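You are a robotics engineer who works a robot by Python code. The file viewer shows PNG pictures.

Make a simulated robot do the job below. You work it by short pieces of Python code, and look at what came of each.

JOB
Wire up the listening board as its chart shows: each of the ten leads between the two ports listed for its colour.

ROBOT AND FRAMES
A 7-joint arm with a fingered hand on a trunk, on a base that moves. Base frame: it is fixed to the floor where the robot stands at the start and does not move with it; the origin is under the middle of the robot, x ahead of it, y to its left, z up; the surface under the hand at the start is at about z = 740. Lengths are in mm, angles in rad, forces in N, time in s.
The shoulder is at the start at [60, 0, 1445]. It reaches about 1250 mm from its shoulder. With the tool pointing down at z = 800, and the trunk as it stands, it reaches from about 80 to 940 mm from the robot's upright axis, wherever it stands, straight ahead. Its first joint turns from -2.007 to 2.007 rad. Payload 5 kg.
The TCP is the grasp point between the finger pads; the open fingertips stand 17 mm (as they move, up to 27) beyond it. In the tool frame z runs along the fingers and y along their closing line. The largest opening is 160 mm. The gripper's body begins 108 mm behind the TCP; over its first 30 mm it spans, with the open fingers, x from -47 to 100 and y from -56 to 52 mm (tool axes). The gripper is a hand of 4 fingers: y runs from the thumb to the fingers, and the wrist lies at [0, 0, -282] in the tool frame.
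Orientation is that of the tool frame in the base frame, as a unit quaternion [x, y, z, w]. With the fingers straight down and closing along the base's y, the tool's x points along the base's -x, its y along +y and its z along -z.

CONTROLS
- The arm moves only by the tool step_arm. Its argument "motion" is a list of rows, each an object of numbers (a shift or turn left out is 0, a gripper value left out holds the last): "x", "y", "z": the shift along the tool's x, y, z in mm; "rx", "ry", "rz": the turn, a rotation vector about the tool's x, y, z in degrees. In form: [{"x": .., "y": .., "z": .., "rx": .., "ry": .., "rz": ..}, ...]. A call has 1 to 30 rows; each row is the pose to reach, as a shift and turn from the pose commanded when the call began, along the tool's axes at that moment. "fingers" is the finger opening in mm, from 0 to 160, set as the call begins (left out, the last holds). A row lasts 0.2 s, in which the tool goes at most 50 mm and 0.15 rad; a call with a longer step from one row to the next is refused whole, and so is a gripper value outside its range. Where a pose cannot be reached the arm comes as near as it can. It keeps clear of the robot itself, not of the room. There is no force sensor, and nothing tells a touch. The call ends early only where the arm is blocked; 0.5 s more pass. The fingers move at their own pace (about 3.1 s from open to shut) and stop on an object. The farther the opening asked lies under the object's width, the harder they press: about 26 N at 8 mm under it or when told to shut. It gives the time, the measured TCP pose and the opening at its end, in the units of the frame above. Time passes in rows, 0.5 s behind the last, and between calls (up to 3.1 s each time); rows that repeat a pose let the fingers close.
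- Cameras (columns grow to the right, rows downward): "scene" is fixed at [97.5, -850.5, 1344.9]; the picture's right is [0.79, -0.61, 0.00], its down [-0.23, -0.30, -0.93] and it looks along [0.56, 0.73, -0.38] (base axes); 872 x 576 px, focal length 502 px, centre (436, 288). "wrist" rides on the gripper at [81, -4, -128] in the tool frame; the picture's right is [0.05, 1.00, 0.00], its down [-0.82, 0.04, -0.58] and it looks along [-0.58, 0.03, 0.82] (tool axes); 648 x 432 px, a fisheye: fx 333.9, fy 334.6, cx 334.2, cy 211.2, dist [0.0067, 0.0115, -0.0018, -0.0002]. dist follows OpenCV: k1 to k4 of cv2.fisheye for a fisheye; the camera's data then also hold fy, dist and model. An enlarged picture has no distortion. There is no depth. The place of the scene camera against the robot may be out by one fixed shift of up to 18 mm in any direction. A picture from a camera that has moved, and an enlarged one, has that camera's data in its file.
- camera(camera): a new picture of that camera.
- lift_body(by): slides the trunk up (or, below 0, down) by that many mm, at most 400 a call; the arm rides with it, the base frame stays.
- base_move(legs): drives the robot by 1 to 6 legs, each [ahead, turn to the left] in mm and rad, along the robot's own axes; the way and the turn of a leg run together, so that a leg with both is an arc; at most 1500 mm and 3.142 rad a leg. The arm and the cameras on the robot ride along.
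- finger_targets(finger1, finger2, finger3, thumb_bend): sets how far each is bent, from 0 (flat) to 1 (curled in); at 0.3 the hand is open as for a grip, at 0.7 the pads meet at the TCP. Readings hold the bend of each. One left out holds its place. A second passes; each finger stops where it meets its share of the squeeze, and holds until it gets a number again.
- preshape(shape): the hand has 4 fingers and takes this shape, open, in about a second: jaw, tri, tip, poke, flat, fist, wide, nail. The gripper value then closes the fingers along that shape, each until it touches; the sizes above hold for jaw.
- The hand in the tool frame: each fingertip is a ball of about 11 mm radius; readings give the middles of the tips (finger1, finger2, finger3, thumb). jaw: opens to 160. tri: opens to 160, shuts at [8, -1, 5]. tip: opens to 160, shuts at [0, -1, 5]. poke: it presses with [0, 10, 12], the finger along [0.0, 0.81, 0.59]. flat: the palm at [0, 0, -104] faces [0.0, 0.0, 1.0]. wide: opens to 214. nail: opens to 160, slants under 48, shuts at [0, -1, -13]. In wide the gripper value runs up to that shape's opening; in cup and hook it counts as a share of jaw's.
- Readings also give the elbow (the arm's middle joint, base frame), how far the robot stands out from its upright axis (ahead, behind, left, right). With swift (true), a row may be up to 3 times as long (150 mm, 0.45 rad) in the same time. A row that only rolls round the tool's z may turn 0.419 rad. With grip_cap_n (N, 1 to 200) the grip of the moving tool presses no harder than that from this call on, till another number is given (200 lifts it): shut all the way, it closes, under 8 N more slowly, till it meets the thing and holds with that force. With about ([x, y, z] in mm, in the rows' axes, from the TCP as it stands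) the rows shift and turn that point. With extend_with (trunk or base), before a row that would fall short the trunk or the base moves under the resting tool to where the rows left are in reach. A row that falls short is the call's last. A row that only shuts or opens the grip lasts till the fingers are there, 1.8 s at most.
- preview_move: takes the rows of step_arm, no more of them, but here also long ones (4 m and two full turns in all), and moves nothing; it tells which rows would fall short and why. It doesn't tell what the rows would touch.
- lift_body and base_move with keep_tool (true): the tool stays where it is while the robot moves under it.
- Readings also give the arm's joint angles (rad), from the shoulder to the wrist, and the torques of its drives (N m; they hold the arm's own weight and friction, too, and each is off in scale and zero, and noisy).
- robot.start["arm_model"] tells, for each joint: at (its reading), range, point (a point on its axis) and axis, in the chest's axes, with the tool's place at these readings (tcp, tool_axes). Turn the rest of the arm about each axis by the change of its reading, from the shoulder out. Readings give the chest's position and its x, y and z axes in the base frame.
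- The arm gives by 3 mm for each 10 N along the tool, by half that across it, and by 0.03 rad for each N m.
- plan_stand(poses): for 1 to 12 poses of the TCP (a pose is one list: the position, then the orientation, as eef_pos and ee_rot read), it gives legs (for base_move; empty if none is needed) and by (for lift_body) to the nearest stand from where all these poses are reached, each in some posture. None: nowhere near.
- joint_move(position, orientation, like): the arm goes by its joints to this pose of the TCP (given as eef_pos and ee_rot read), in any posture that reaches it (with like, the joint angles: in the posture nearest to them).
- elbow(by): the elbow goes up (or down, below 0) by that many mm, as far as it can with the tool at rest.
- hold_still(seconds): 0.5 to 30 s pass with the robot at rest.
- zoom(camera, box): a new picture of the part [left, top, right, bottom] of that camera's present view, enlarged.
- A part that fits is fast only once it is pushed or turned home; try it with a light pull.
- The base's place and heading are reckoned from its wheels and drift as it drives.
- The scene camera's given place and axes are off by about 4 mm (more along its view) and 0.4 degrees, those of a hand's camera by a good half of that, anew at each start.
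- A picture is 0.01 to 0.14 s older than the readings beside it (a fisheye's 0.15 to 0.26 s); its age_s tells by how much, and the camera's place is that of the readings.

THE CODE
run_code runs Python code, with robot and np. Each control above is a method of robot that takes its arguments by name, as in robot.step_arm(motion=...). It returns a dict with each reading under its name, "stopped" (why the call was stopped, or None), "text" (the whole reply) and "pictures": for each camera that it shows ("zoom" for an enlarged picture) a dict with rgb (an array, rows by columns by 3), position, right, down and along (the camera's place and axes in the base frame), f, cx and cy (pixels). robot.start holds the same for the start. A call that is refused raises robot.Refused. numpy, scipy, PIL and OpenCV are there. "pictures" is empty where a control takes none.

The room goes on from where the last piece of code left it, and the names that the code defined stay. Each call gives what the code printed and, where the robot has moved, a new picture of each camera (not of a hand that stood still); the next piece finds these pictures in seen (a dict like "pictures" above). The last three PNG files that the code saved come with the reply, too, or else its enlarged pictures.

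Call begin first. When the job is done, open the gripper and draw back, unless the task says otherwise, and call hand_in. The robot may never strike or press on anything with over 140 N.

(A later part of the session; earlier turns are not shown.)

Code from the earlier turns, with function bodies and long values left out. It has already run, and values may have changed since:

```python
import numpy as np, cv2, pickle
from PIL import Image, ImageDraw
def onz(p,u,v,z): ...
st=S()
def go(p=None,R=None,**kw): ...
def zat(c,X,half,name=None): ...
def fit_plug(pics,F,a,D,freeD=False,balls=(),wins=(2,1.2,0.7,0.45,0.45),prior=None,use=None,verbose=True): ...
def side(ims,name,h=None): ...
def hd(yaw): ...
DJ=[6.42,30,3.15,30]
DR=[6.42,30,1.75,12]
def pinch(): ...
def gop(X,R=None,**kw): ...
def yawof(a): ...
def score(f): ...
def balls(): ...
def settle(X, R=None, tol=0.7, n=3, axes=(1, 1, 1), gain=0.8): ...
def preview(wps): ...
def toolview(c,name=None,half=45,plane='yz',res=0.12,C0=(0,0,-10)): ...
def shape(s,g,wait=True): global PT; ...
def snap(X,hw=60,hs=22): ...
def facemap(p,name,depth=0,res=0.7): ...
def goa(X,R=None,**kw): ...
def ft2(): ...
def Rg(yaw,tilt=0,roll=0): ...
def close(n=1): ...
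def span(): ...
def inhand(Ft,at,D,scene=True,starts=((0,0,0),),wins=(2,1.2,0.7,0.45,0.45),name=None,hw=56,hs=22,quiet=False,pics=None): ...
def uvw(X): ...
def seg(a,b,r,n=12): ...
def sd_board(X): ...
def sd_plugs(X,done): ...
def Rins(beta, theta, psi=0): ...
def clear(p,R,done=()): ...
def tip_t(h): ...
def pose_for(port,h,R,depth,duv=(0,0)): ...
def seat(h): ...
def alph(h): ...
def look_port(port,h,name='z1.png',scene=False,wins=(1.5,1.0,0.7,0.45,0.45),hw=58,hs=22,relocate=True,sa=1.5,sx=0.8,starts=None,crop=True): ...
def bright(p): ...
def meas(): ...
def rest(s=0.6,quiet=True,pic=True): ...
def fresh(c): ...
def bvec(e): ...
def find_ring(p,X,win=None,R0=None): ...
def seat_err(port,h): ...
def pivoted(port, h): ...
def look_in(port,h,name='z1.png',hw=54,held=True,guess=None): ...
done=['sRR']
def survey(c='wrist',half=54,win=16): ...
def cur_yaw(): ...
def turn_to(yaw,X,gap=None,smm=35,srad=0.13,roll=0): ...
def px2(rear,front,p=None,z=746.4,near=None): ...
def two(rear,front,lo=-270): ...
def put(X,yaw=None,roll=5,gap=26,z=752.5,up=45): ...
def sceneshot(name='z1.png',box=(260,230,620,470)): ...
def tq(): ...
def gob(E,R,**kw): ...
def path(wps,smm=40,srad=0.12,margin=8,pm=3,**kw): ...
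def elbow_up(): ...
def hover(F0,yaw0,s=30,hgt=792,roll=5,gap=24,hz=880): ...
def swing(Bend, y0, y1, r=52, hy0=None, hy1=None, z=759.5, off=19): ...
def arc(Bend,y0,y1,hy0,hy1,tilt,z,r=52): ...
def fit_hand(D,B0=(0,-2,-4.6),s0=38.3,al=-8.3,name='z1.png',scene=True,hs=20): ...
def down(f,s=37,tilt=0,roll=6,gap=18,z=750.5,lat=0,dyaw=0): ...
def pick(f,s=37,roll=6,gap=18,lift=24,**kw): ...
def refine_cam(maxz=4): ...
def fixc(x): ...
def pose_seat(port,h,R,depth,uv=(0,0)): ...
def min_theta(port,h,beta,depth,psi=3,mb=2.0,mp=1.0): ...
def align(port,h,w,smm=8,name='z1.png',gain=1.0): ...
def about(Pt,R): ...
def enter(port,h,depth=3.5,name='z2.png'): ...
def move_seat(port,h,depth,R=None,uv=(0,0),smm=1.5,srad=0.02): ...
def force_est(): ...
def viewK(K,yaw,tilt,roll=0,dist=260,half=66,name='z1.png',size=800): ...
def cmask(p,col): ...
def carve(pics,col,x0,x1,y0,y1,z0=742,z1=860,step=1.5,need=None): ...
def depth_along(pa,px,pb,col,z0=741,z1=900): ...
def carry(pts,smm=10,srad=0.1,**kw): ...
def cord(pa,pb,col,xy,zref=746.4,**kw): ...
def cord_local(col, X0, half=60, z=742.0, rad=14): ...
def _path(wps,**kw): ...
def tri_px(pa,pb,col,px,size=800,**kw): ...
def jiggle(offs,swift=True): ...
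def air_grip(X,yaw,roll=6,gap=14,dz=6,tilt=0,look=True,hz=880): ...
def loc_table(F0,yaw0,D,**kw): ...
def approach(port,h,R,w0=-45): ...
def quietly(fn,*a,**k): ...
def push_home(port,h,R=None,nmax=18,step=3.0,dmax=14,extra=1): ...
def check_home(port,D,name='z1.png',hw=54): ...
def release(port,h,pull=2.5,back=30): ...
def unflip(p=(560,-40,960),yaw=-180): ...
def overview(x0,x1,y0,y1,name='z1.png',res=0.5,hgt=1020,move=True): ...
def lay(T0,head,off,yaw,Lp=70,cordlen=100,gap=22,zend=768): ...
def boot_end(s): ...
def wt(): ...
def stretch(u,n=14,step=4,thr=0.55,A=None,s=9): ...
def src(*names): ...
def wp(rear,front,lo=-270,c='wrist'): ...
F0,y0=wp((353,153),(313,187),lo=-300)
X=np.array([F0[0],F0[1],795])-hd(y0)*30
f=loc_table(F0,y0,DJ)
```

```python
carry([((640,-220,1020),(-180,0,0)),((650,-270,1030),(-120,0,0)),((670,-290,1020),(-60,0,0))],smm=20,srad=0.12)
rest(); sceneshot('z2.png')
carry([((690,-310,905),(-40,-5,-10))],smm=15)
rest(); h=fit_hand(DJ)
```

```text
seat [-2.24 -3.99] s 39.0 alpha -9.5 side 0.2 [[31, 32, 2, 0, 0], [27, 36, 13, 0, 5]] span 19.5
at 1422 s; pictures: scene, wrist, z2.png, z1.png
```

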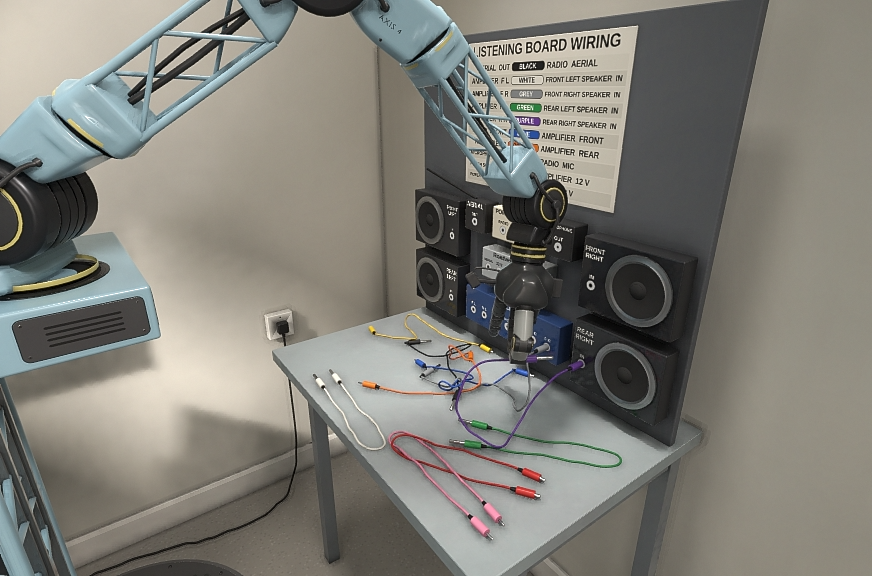

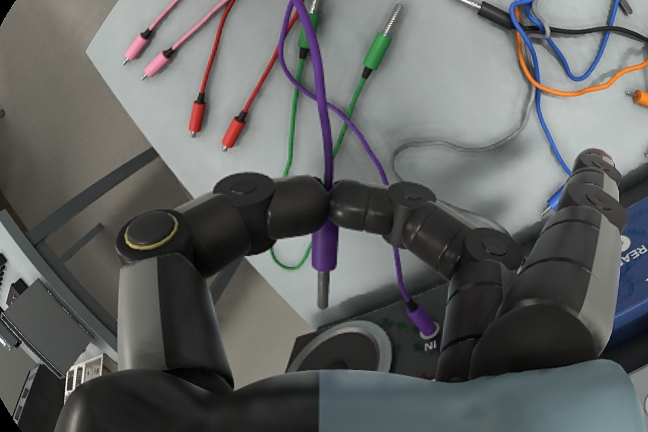

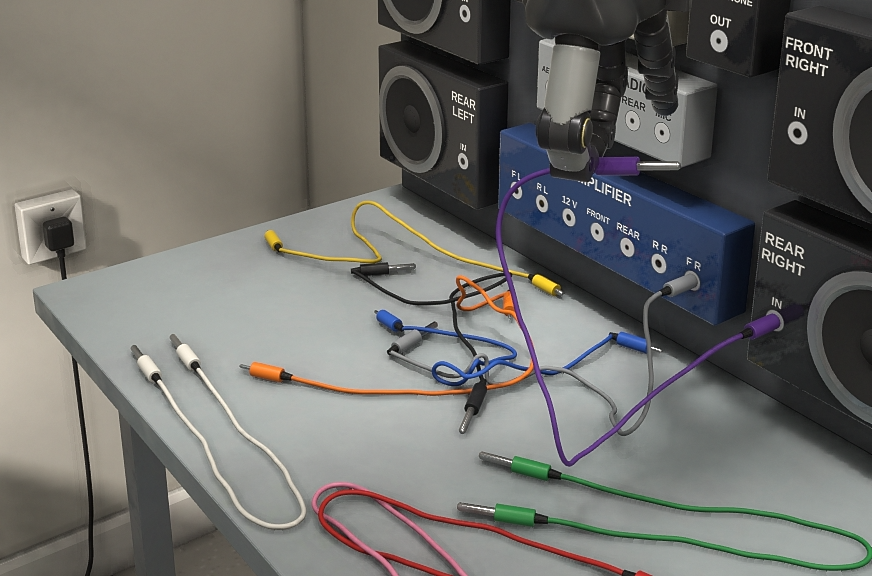

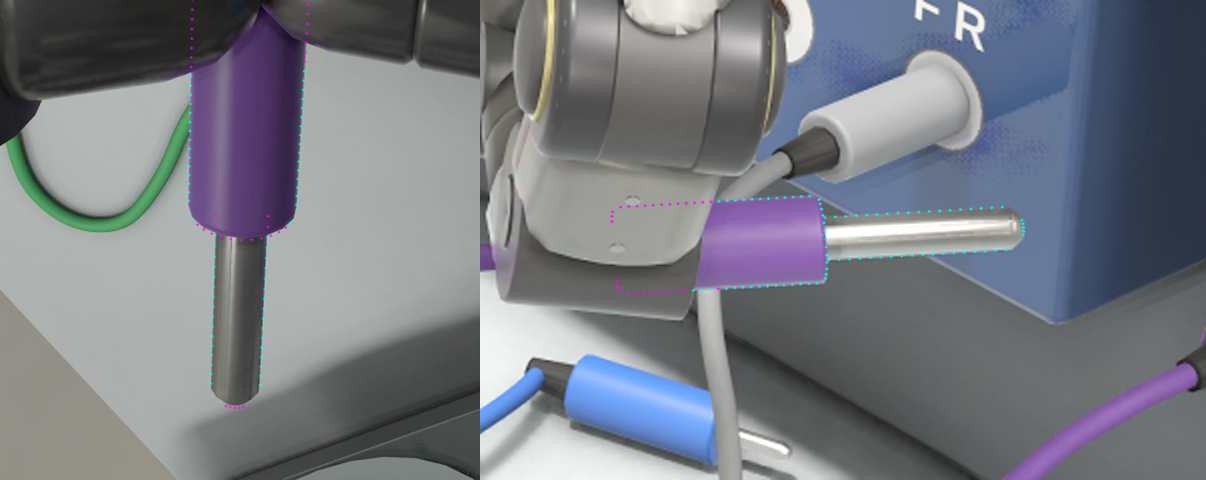

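```python
port='aRR'
for b in (-40,-30,-20,-10):
    print(b,[min_theta(port,h,b,d) for d in (0,8,30)])
beta=-30
h=approach(port,h,Rins(beta,3,3)); print(h['e'])
```

```text
-40 [(np.float64(0.0), array([ 3.9, 29.8, 16.2])), (np.float64(3.0), array([ 2.6, 26.3, 16.7])), (np.float64(13.0), array([ 3.3, 21.9, 11.7]))]
-30 [(np.float64(0.0), array([ 3.9, 25. , 35.7])), (np.float64(3.0), array([ 2.4, 21.4, 35.6])), (np.float64(13.0), array([ 3.3, 17.2, 29.9]))]
-20 [(np.float64(0.0), array([ 3.9, 19.9, 56.8])), (np.float64(3.0), array([ 2.4, 15.8, 56.1])), (np.float64(13.0), array([ 3.3, 10.7, 49.9]))]
-10 [(np.float64(0.0), array([ 3.9, 15. , 79. ])), (np.float64(3.0), array([ 2.4, 10.2, 77.6])), (np.float64(13.0), array([ 3.3,  4.1, 71.1]))]
ring 17.82/120 tip-port u,v,w [ -0.33  -0.54 -45.9 ] axis u,v deg [-8.79  9.12] | seat [-2.34 -3.98] s 38.8 alpha -9.3 side 0.2 shift [-0.45  0.85  0.27] [[20, 23, 13, 0, 5]] span 19.5
ring 17.79/113 tip-port u,v,w [  0.71   0.03 -12.61] axis u,v deg [-8.7   9.26] | seat [-2.15 -3.99] s 38.8 alpha -9.4 side 0.0 shift [-0.7  -0.32  0.05] [[31, 29, 13, 0, 5]] span 19.5
ring 17.71/106 tip-port u,v,w [ 0.25 -0.63 -3.15] axis u,v deg [-8.64  9.19] | seat [-2.21 -4.  ] s 38.8 alpha -9.4 side 0.0 shift [-0.55 -0.79 -0.37] [[31, 26, 13, 0, 5]] span 19.5
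[ 0.25 -0.63 -3.15]
at 1428 s; pictures: scene, wrist, z1.png
```

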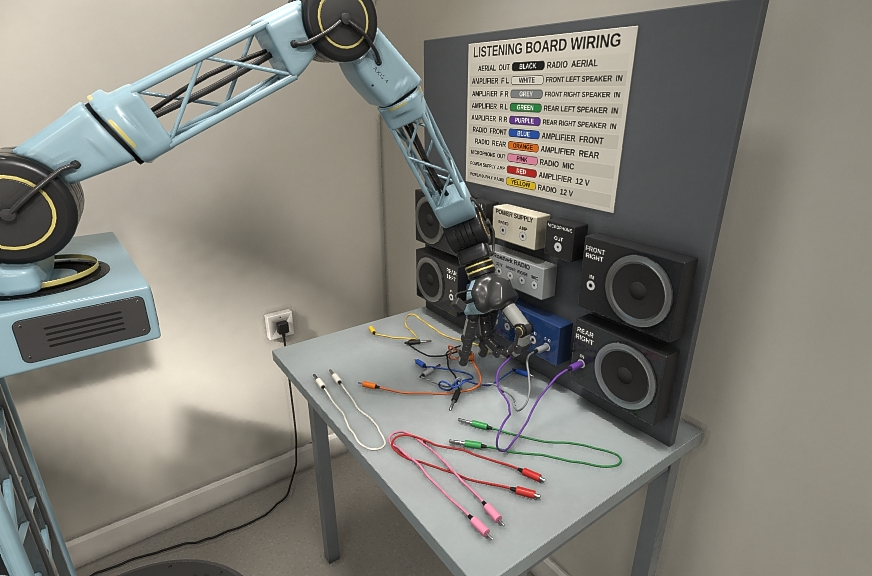

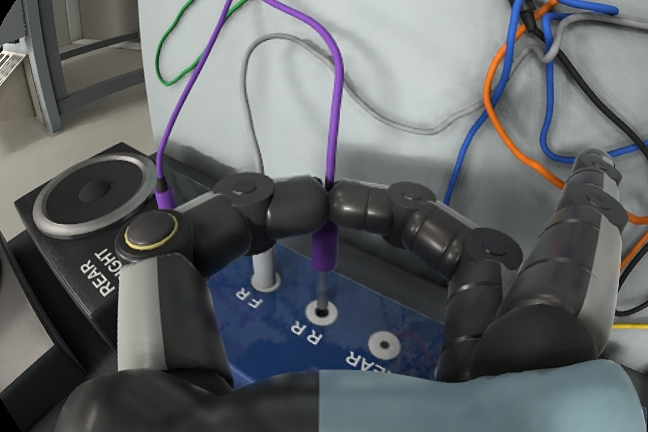

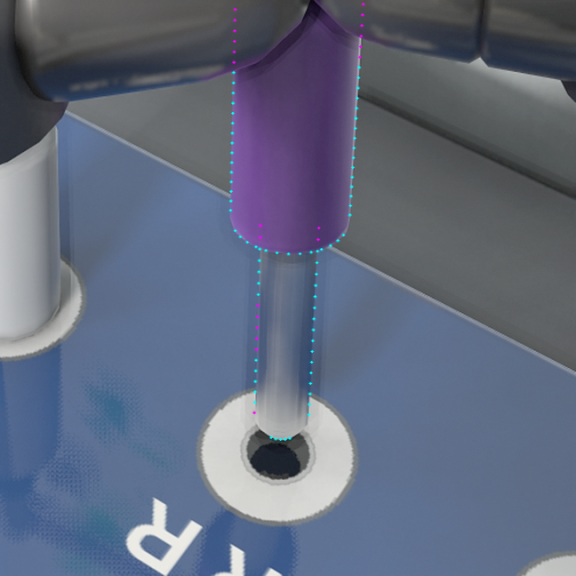

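```python
g=enter(port,h); print(g['e'])
if g['e'][2]>2.0:
    h=g; move_seat(port,h,8,R=Rins(beta,6,3)); rest(); g=look_in(port,h); tq()
```

```text
ring 17.69/105 tip-port u,v,w [-0.18  0.39  3.02] axis u,v deg [-8.76  9.34] | seat [-2.19 -4.01] s 38.8 alpha -9.4 side 0.0 shift [-0.3   0.49 -0.49] [[31, 27, 13, 0, 5]] span 19.5
[-1.35, -45.8, 0.64, -8.89, -0.75, 0.46, -0.27] defl [-0.39 -0.96 -1.84] span 19.5
[-0.18  0.39  3.02]
ring 104 body gap 20.6 axis u,v deg [-0.17  1.17] seat u,v,w [  0.34  -1.36 -59.76] s 39.2 [[26, 0, 13, 0, 0]] span 19.7
[-1.94, -47.43, 1.85, -11.4, -0.98, -0.06, -0.26] defl [ 0.06 -1.71 -2.28] span 19.7
at 1434 s; pictures: scene, wrist, z2.png, z1.png
```

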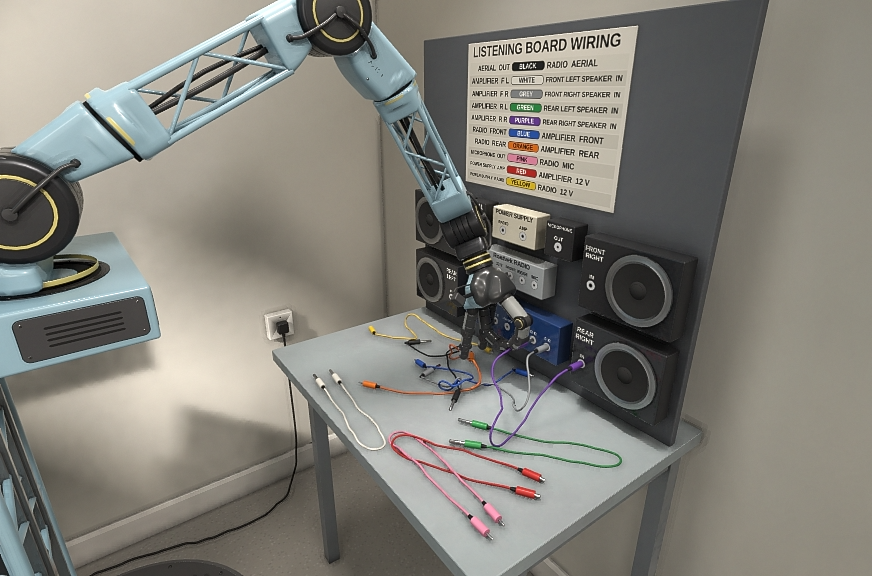

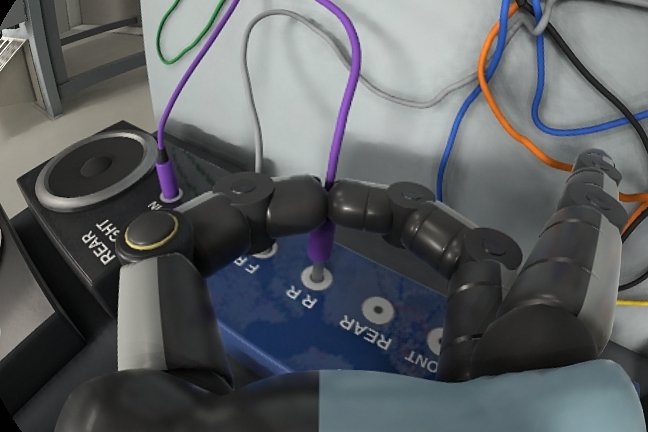

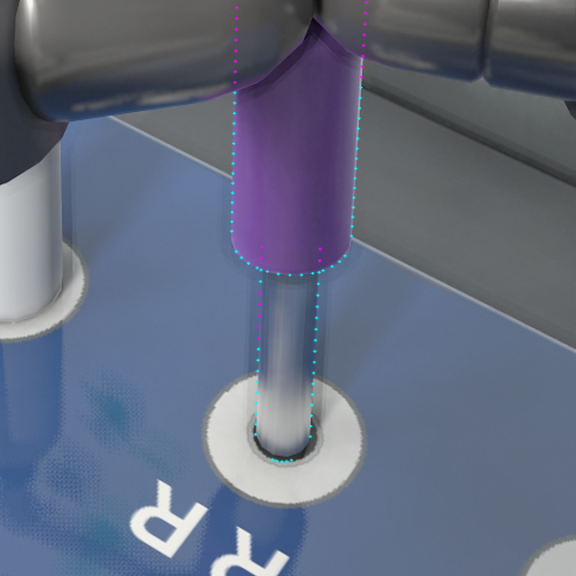

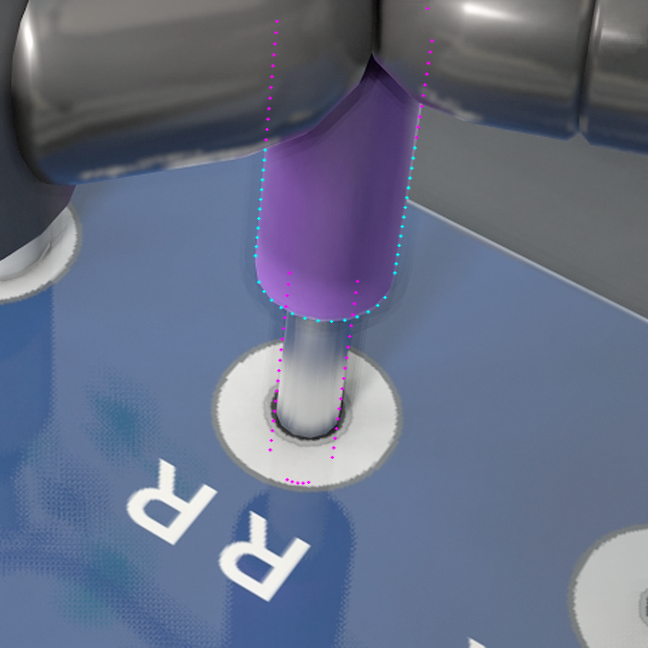

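```python
g=push_home(port,h,R=Rins(beta,13,3))
if g['ok']:
    r=release(port,h); done.append(port)
print(done)
```

```text
start gap 20.2 axis [0.07 0.12] [[22, 0, 13, 0, 0]]
gap 18.8 give 1.7 seat [  0.17   0.65 -58.29] tq 0.8 clear [21.6 21. ] inl [25, 13] span 22.9
gap 16.0 give 1.7 seat [ -0.27   1.37 -55.48] tq 0.9 clear [18.7 21.5] inl [24, 13] span 22.9
gap 11.8 give -0.2 seat [  0.48  -0.1  -50.63] tq 0.8 clear [14.3 19.3] inl [23, 13] span 22.9
gap 10.6 give 1.8 seat [  0.13   0.33 -49.55] tq 1.5 clear [12.8 19.2] inl [23, 13] span 22.9
gap 9.6 give 3.2 seat [  0.26   0.26 -48.22] tq 2.6 clear [11.5 18.2] inl [24, 13] span 22.9
gap 6.8 give 3.8 seat [ -0.13   0.79 -46.  ] tq 2.2 clear [ 9.3 19.4] inl [24, 13] span 22.9
gap 4.6 give 4.3 seat [ -0.3    0.47 -43.49] tq 2.6 clear [ 6.4 17.8] inl [24, 12] span 22.9
gap 0.7 give 3.9 seat [ -0.49   0.59 -40.11] tq 2.3 clear [ 3.3 19. ] inl [24, 13] span 22.9
gap 0.2 give 4.9 seat [ -0.12  -0.01 -39.14] tq 2.4 clear [ 2.5 16.5] inl [23, 11] span 22.9
gap 0.2 give 6.8 seat [ -0.05  -0.02 -39.01] tq 3.7 clear [ 2.2 16.5] inl [24, 11] span 22.9
light pull: tq 1.4 gap 0.1
aRR ring 78 gap -0.15 [[48, 0, 13, 6, 0]]
['sRR', 'aFR', 'aRR']
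at 1457 s; pictures: scene, wrist, z1.png
```

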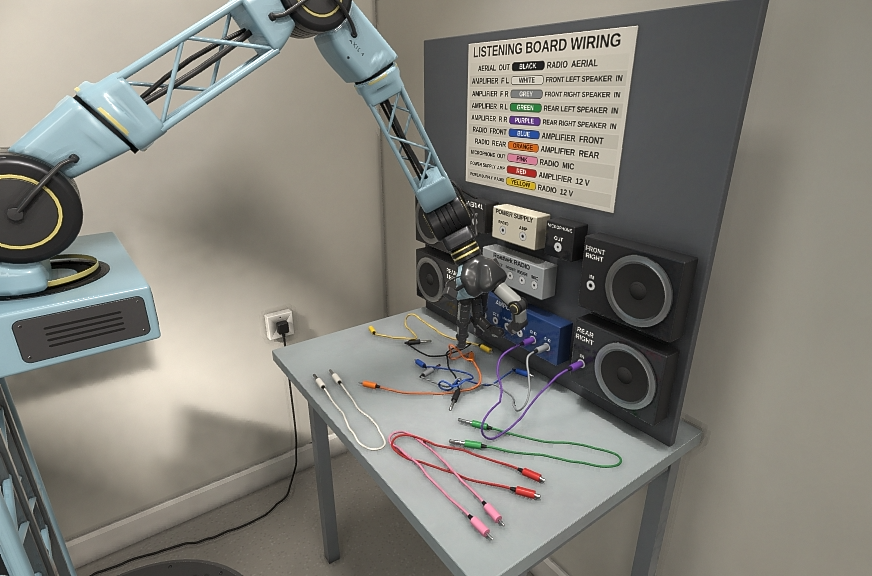

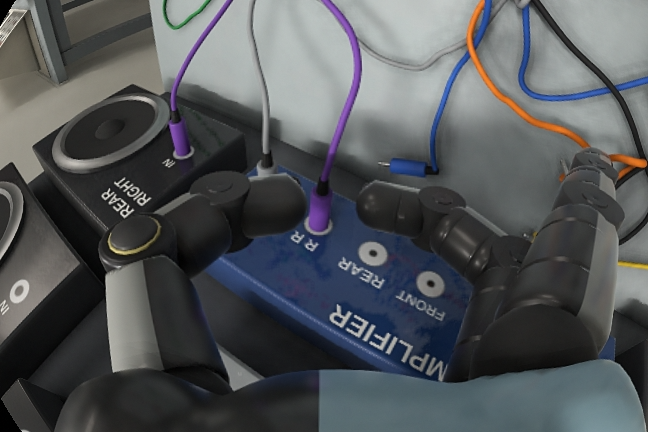

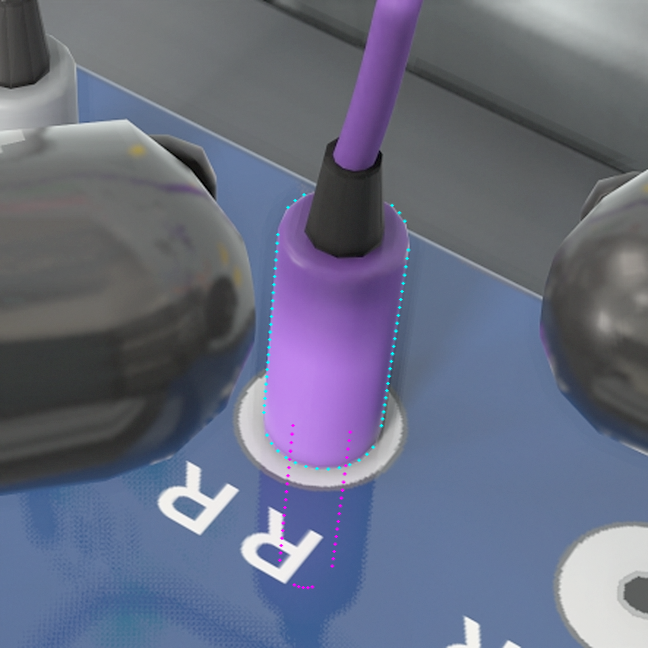

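```python
go(st.p+[-90,0,40],quiet=True)
z=overview(580,880,-260,110,res=0.4,hgt=980)
sceneshot('z2.png',(350,300,560,440))
```

```text
at 1467 s; pictures: scene, wrist, z1.png, z2.png
```

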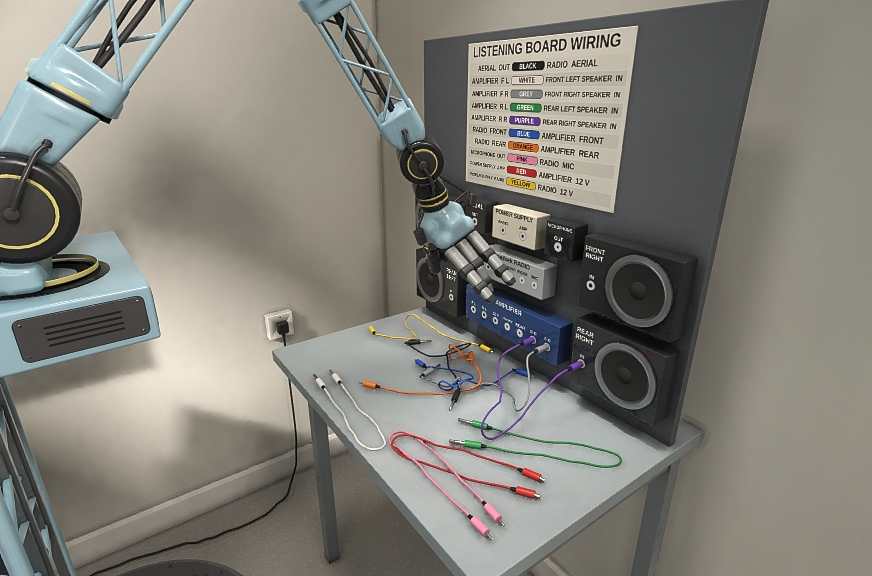

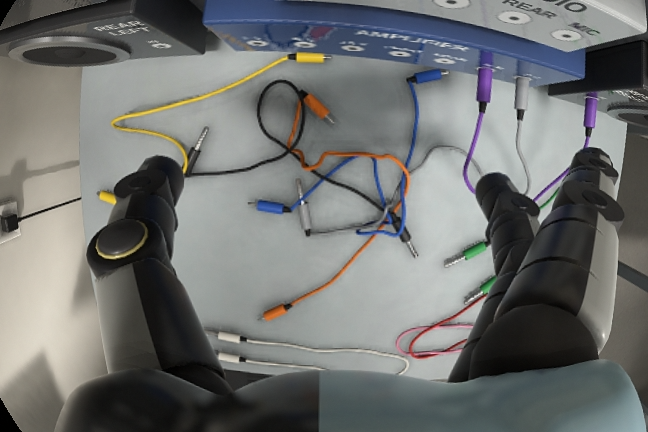

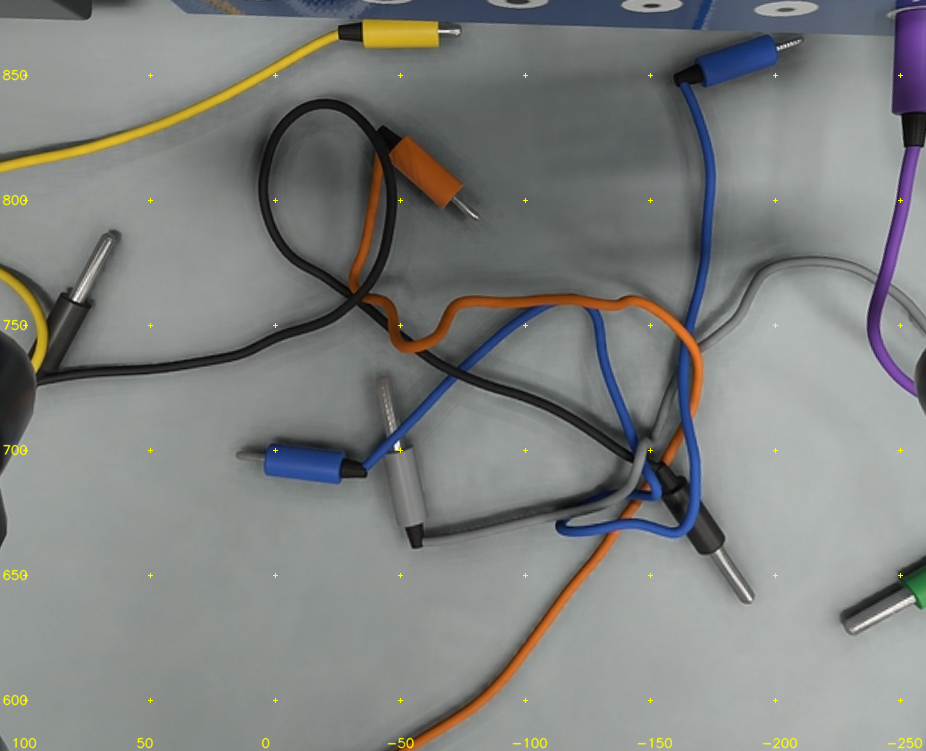

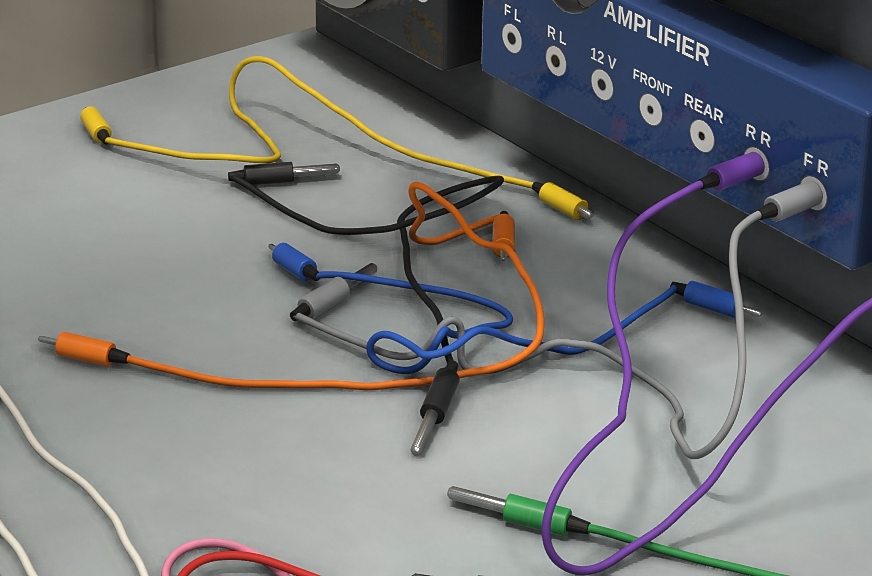

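```python
def duo(K,name,hw=45,hs=22):
    w=zat('wrist',K,hw); s=zat('scene',K,hs); side([bright(w)['rgb'],bright(s)['rgb']],name,h=600); return w,s
a1=duo([710,-150,752],'z1.png',60,30)
a2=duo([775,-45,760],'z2.png',60,30)
```

```text
at 1467 s; pictures: z1.png, z2.png
```

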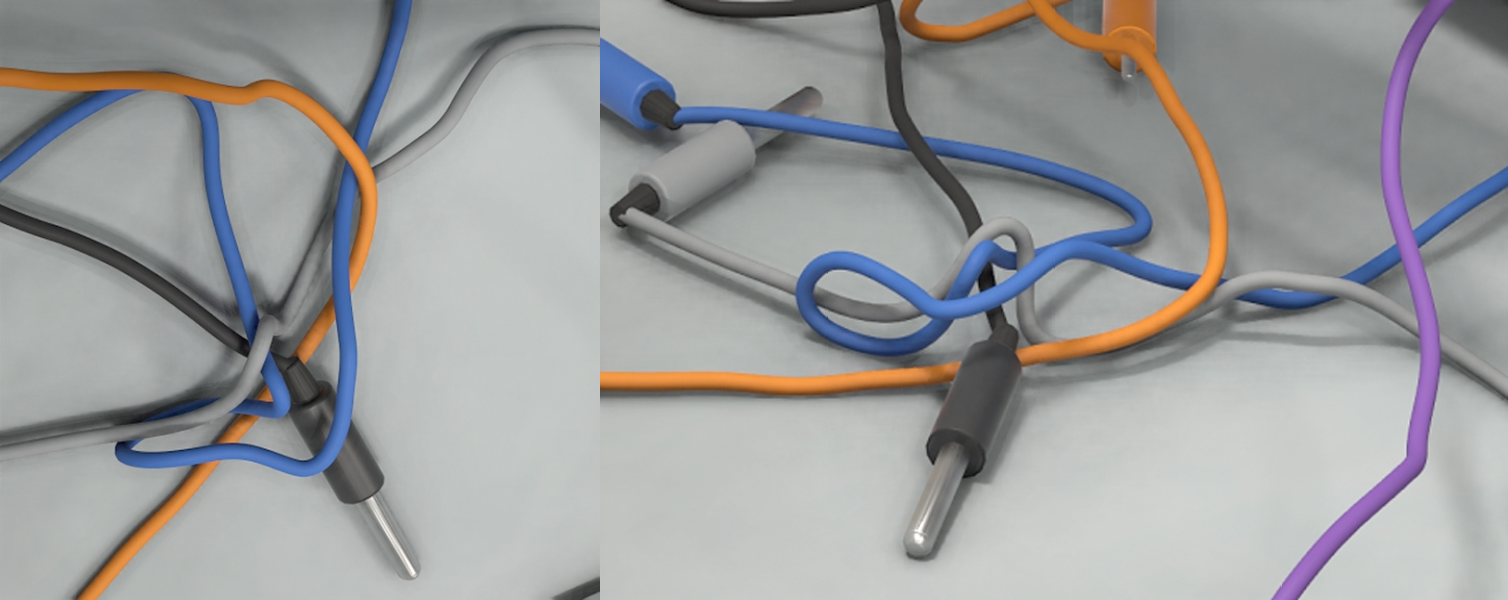

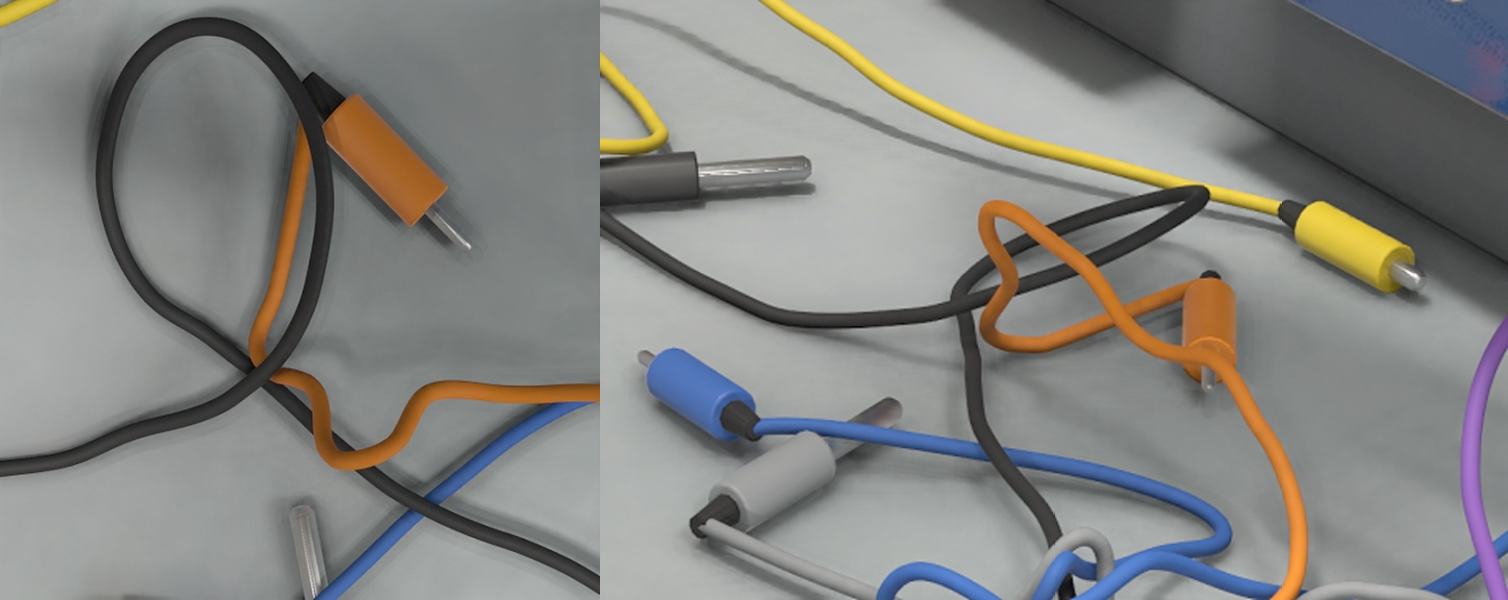

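```python
F0,y0=wp((289,307),(266,316))
shape('nail',24)
hover(F0,y0,s=30)
f=loc_table(F0,y0,DR); print(f['F'],yawof(f['a']),f['inl']); Image.fromarray(f['ov']).save('z1.png')
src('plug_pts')
```

```text
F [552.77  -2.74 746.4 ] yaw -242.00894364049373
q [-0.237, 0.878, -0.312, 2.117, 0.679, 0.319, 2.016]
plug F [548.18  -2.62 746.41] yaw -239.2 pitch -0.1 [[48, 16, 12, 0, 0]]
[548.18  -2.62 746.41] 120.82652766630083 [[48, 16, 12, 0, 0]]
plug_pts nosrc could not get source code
at 1478 s; pictures: scene, wrist, z1.png
```

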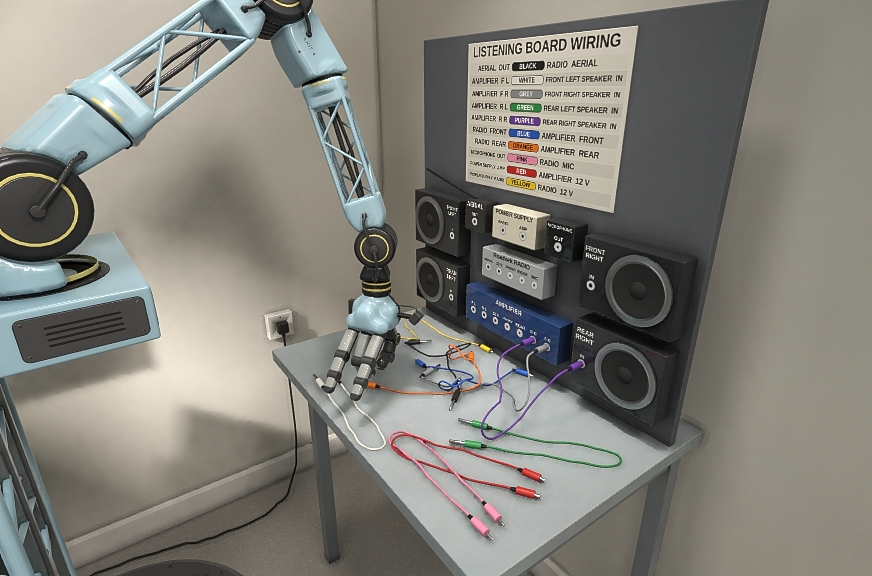

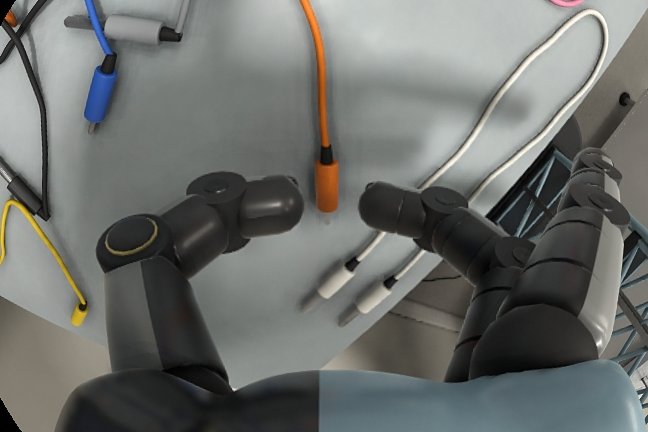

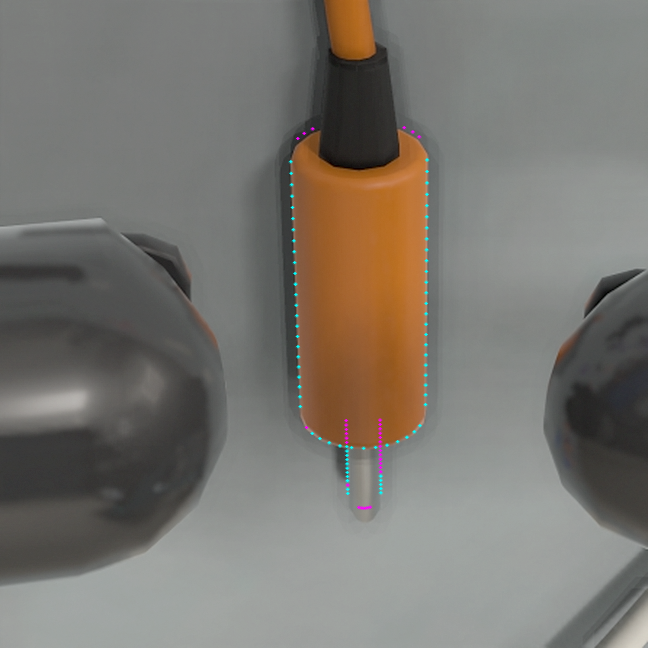

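```python
for Lp in (13,13.5,14,14.5,15):
    g=quietly(fit_plug,f['pics'],f['F'],f['a'],[6.42,30,1.6,Lp],balls=balls(),wins=(0.7,0.45),verbose=False); print(Lp,g['inl'])
DR=[6.42,30,1.6,14]
pick(f,s=37,gap=18)
carry([((545,30,830),(-239,0,5))],smm=10); rest(); sceneshot('z1.png',(350,300,560,440)); tq()
```

```text
13 [[48, 20, 12, 6, 0]]
13.5 [[48, 25, 13, 2, 5]]
14 [[48, 24, 13, 1, 5]]
14.5 [[48, 24, 13, 6, 4]]
15 [[48, 22, 12, 6, 5]]
down err along 0.5 left 0.5 z 0.3 tips z [766.8  753.61 765.07 750.63] gap 18.1
closed gap 0.5 span 22.9 [  0.    9.2 -12.1] [  0.1 -13.7 -14.3]
span 22.4
[-0.7, -34.02, -3.02, -3.97, -0.25, 0.05, -0.26] defl [ 0.22 -0.8  -1.76] span 22.4
at 1488 s; pictures: scene, wrist, z1.png
```

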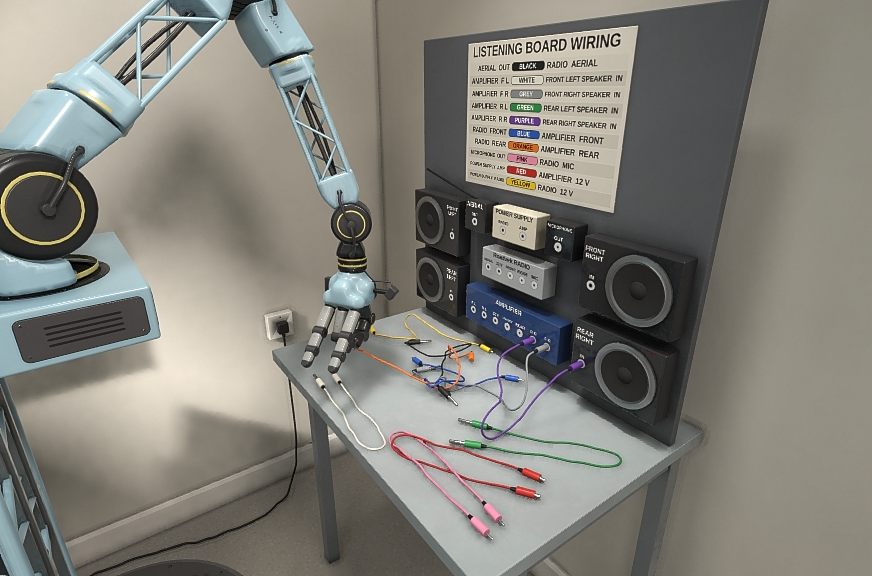

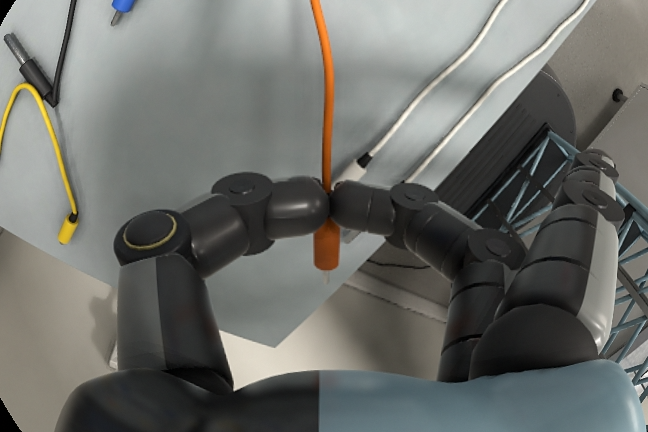

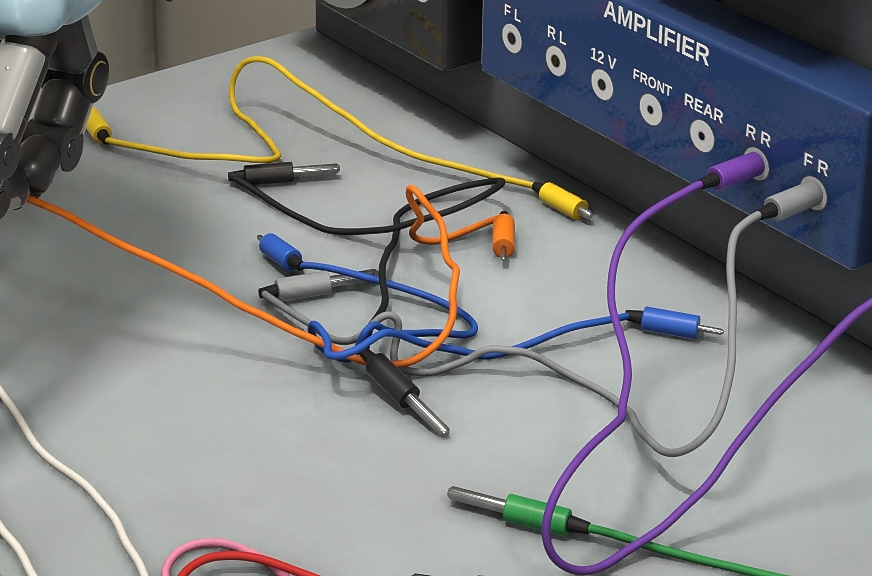

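```python
C=np.array([672,-105,0])
pts=[(C+r*hd(a)+[0,0,z],(a-360,0,5)) for a,r,z in [(150,185,815),(170,190,805),(190,195,805),(210,200,810),(228,205,820)]]
carry(pts,smm=14); rest(); sceneshot('z1.png',(350,300,560,440)); tq()
```

```text
[-0.54, -36.01, 1.77, -3.95, -0.19, -0.33, -0.19] defl [-0.57  1.98 -1.75] span 22.4
at 1495 s; pictures: scene, wrist, z1.png
```

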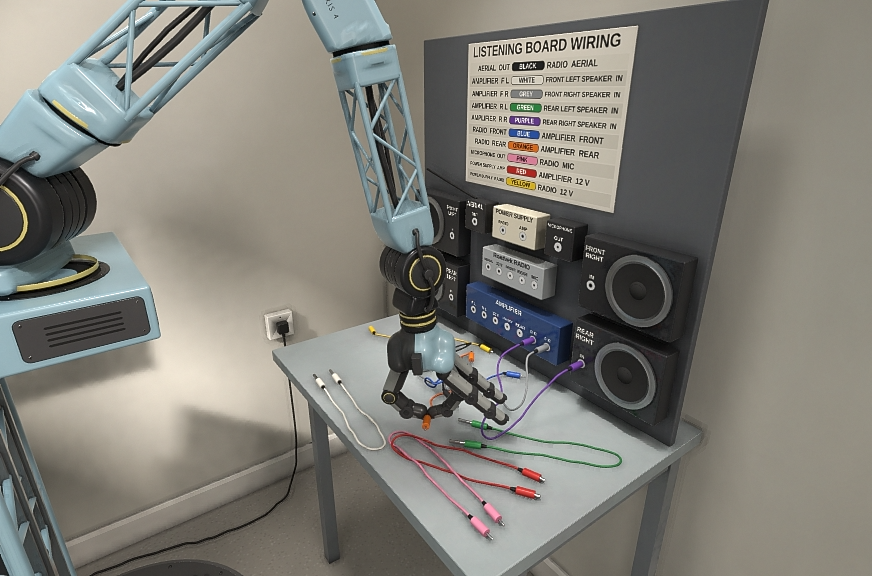

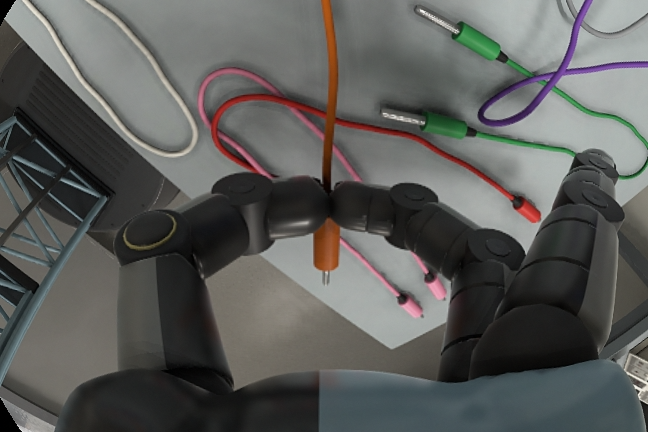

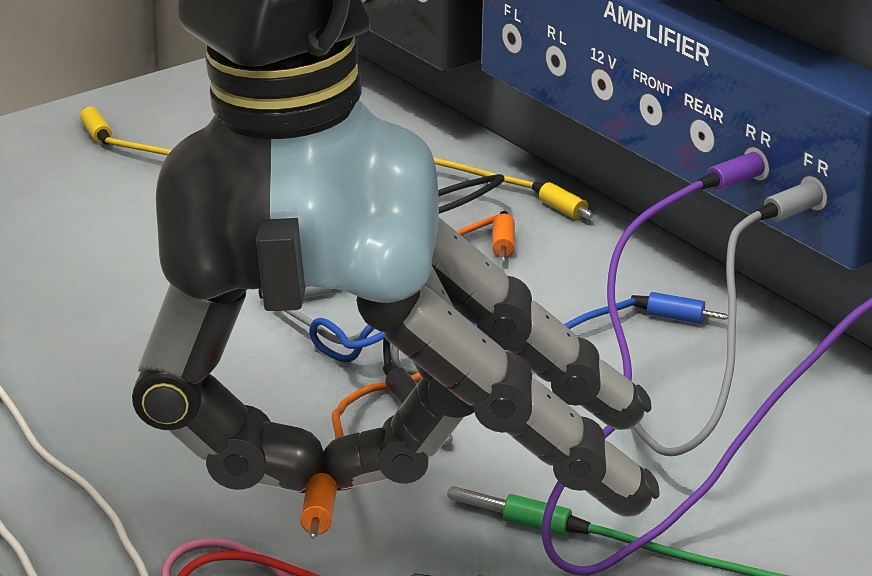

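```python
carry([((535,-275,880),(-132,0,5)),((545,-255,960),(-132,0,5))],smm=10); rest(); sceneshot('z1.png',(350,300,560,440)); tq()
```

```text
[-0.45, -30.94, 3.32, -8.58, -0.29, -0.28, -0.16] defl [-0.3   0.    0.61] span 22.4
at 1499 s; pictures: scene, wrist, z1.png
```

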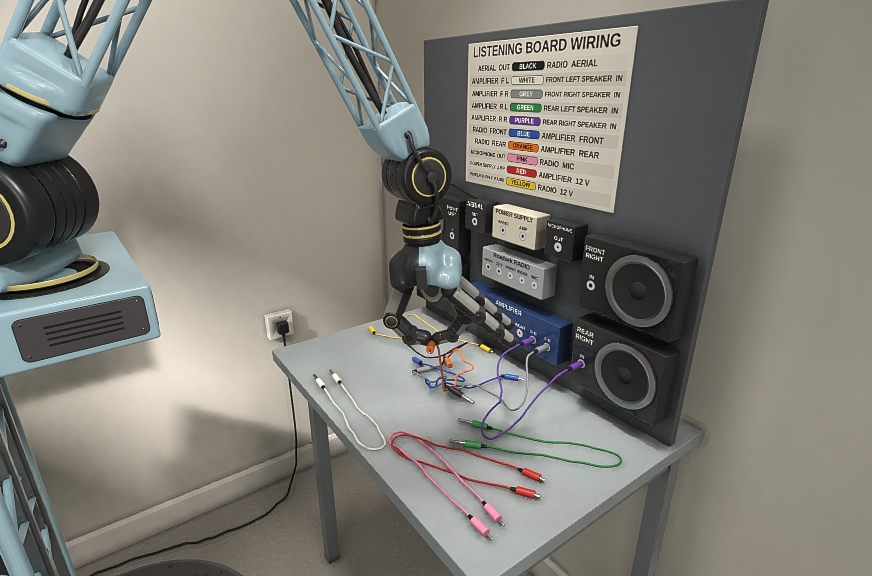

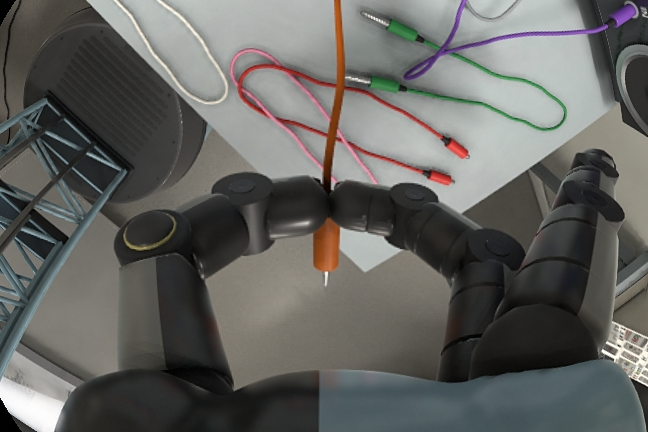

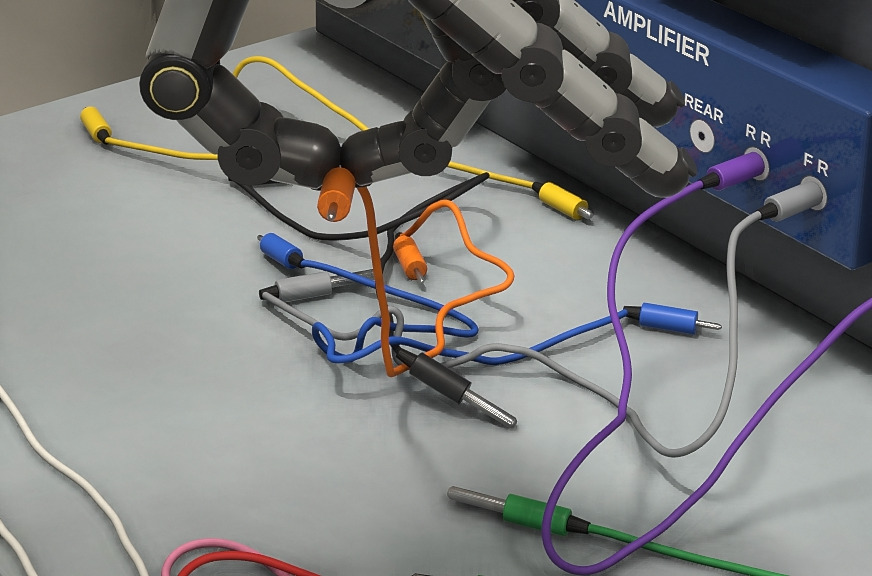

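```python
carry([((590,-330,1010),(-115,0,5))],smm=10); rest(); sceneshot('z1.png',(350,300,560,440)); tq()
```

```text
[-1.23, -33.63, 5.1, -10.44, -0.28, -0.28, -0.12] defl [-0.13 -0.44 -1.55] span 22.4
at 1502 s; pictures: scene, wrist, z1.png
```

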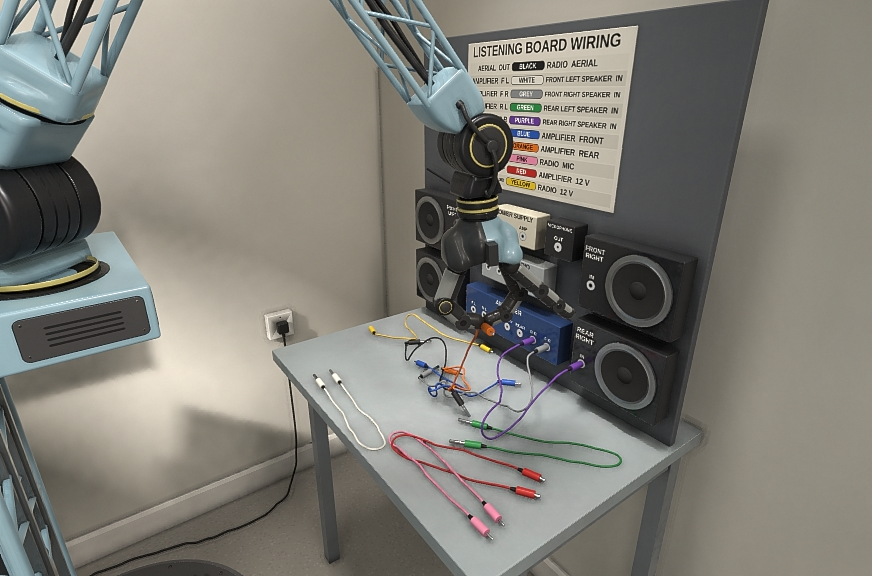

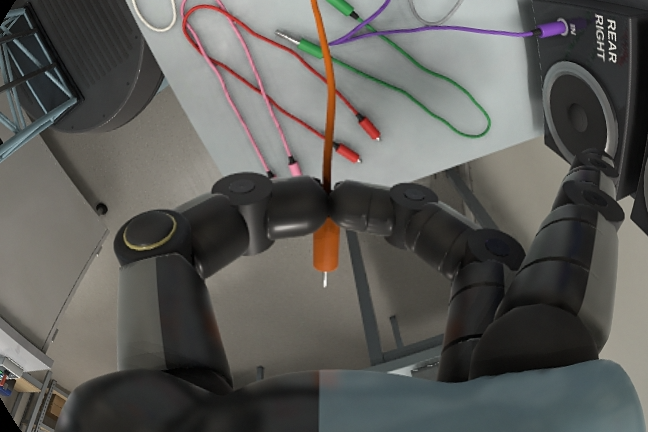

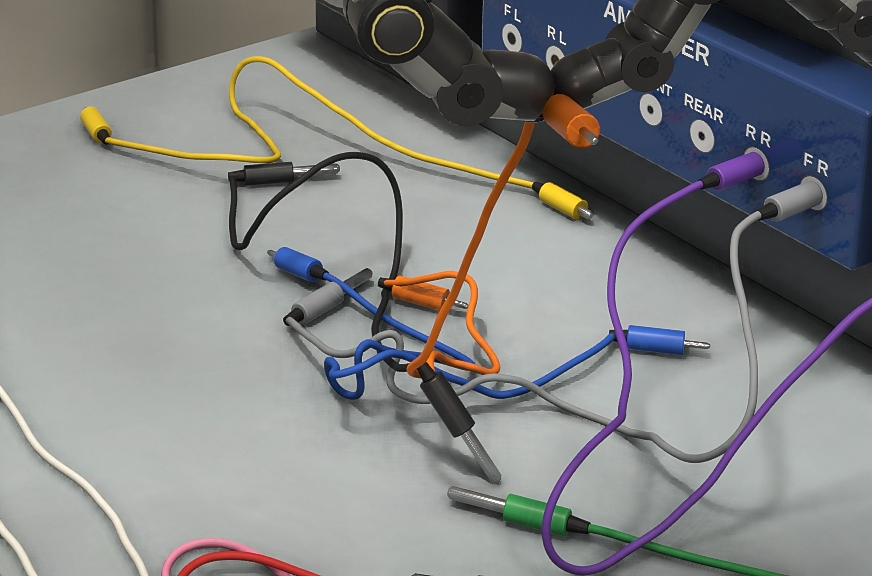

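```python
sceneshot('z1.png',(415,358,490,418))
```

```text
at 1502 s; pictures: z1.png
```

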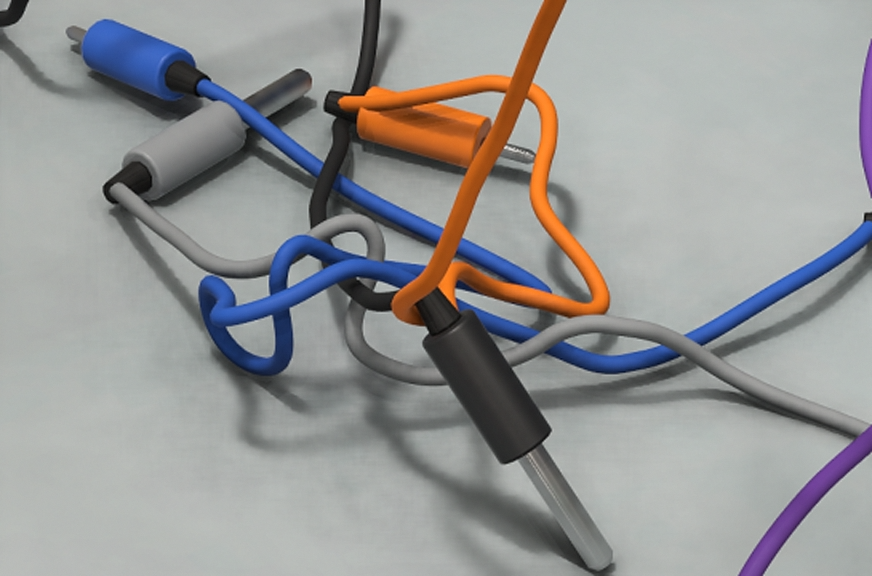

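```python
carry([((530,-240,980),(-140,0,5)),((490,-120,920),(-175,0,5)),((480,-30,840),(-200,0,5))],smm=12); rest(); sceneshot('z1.png',(350,300,560,440)); tq()
```

```text
[-1.41, -30.76, -0.52, -1.91, -0.29, 0.19, -0.29] defl [ 1.32 -1.53 -1.09] span 22.4
at 1511 s; pictures: scene, wrist, z1.png
```

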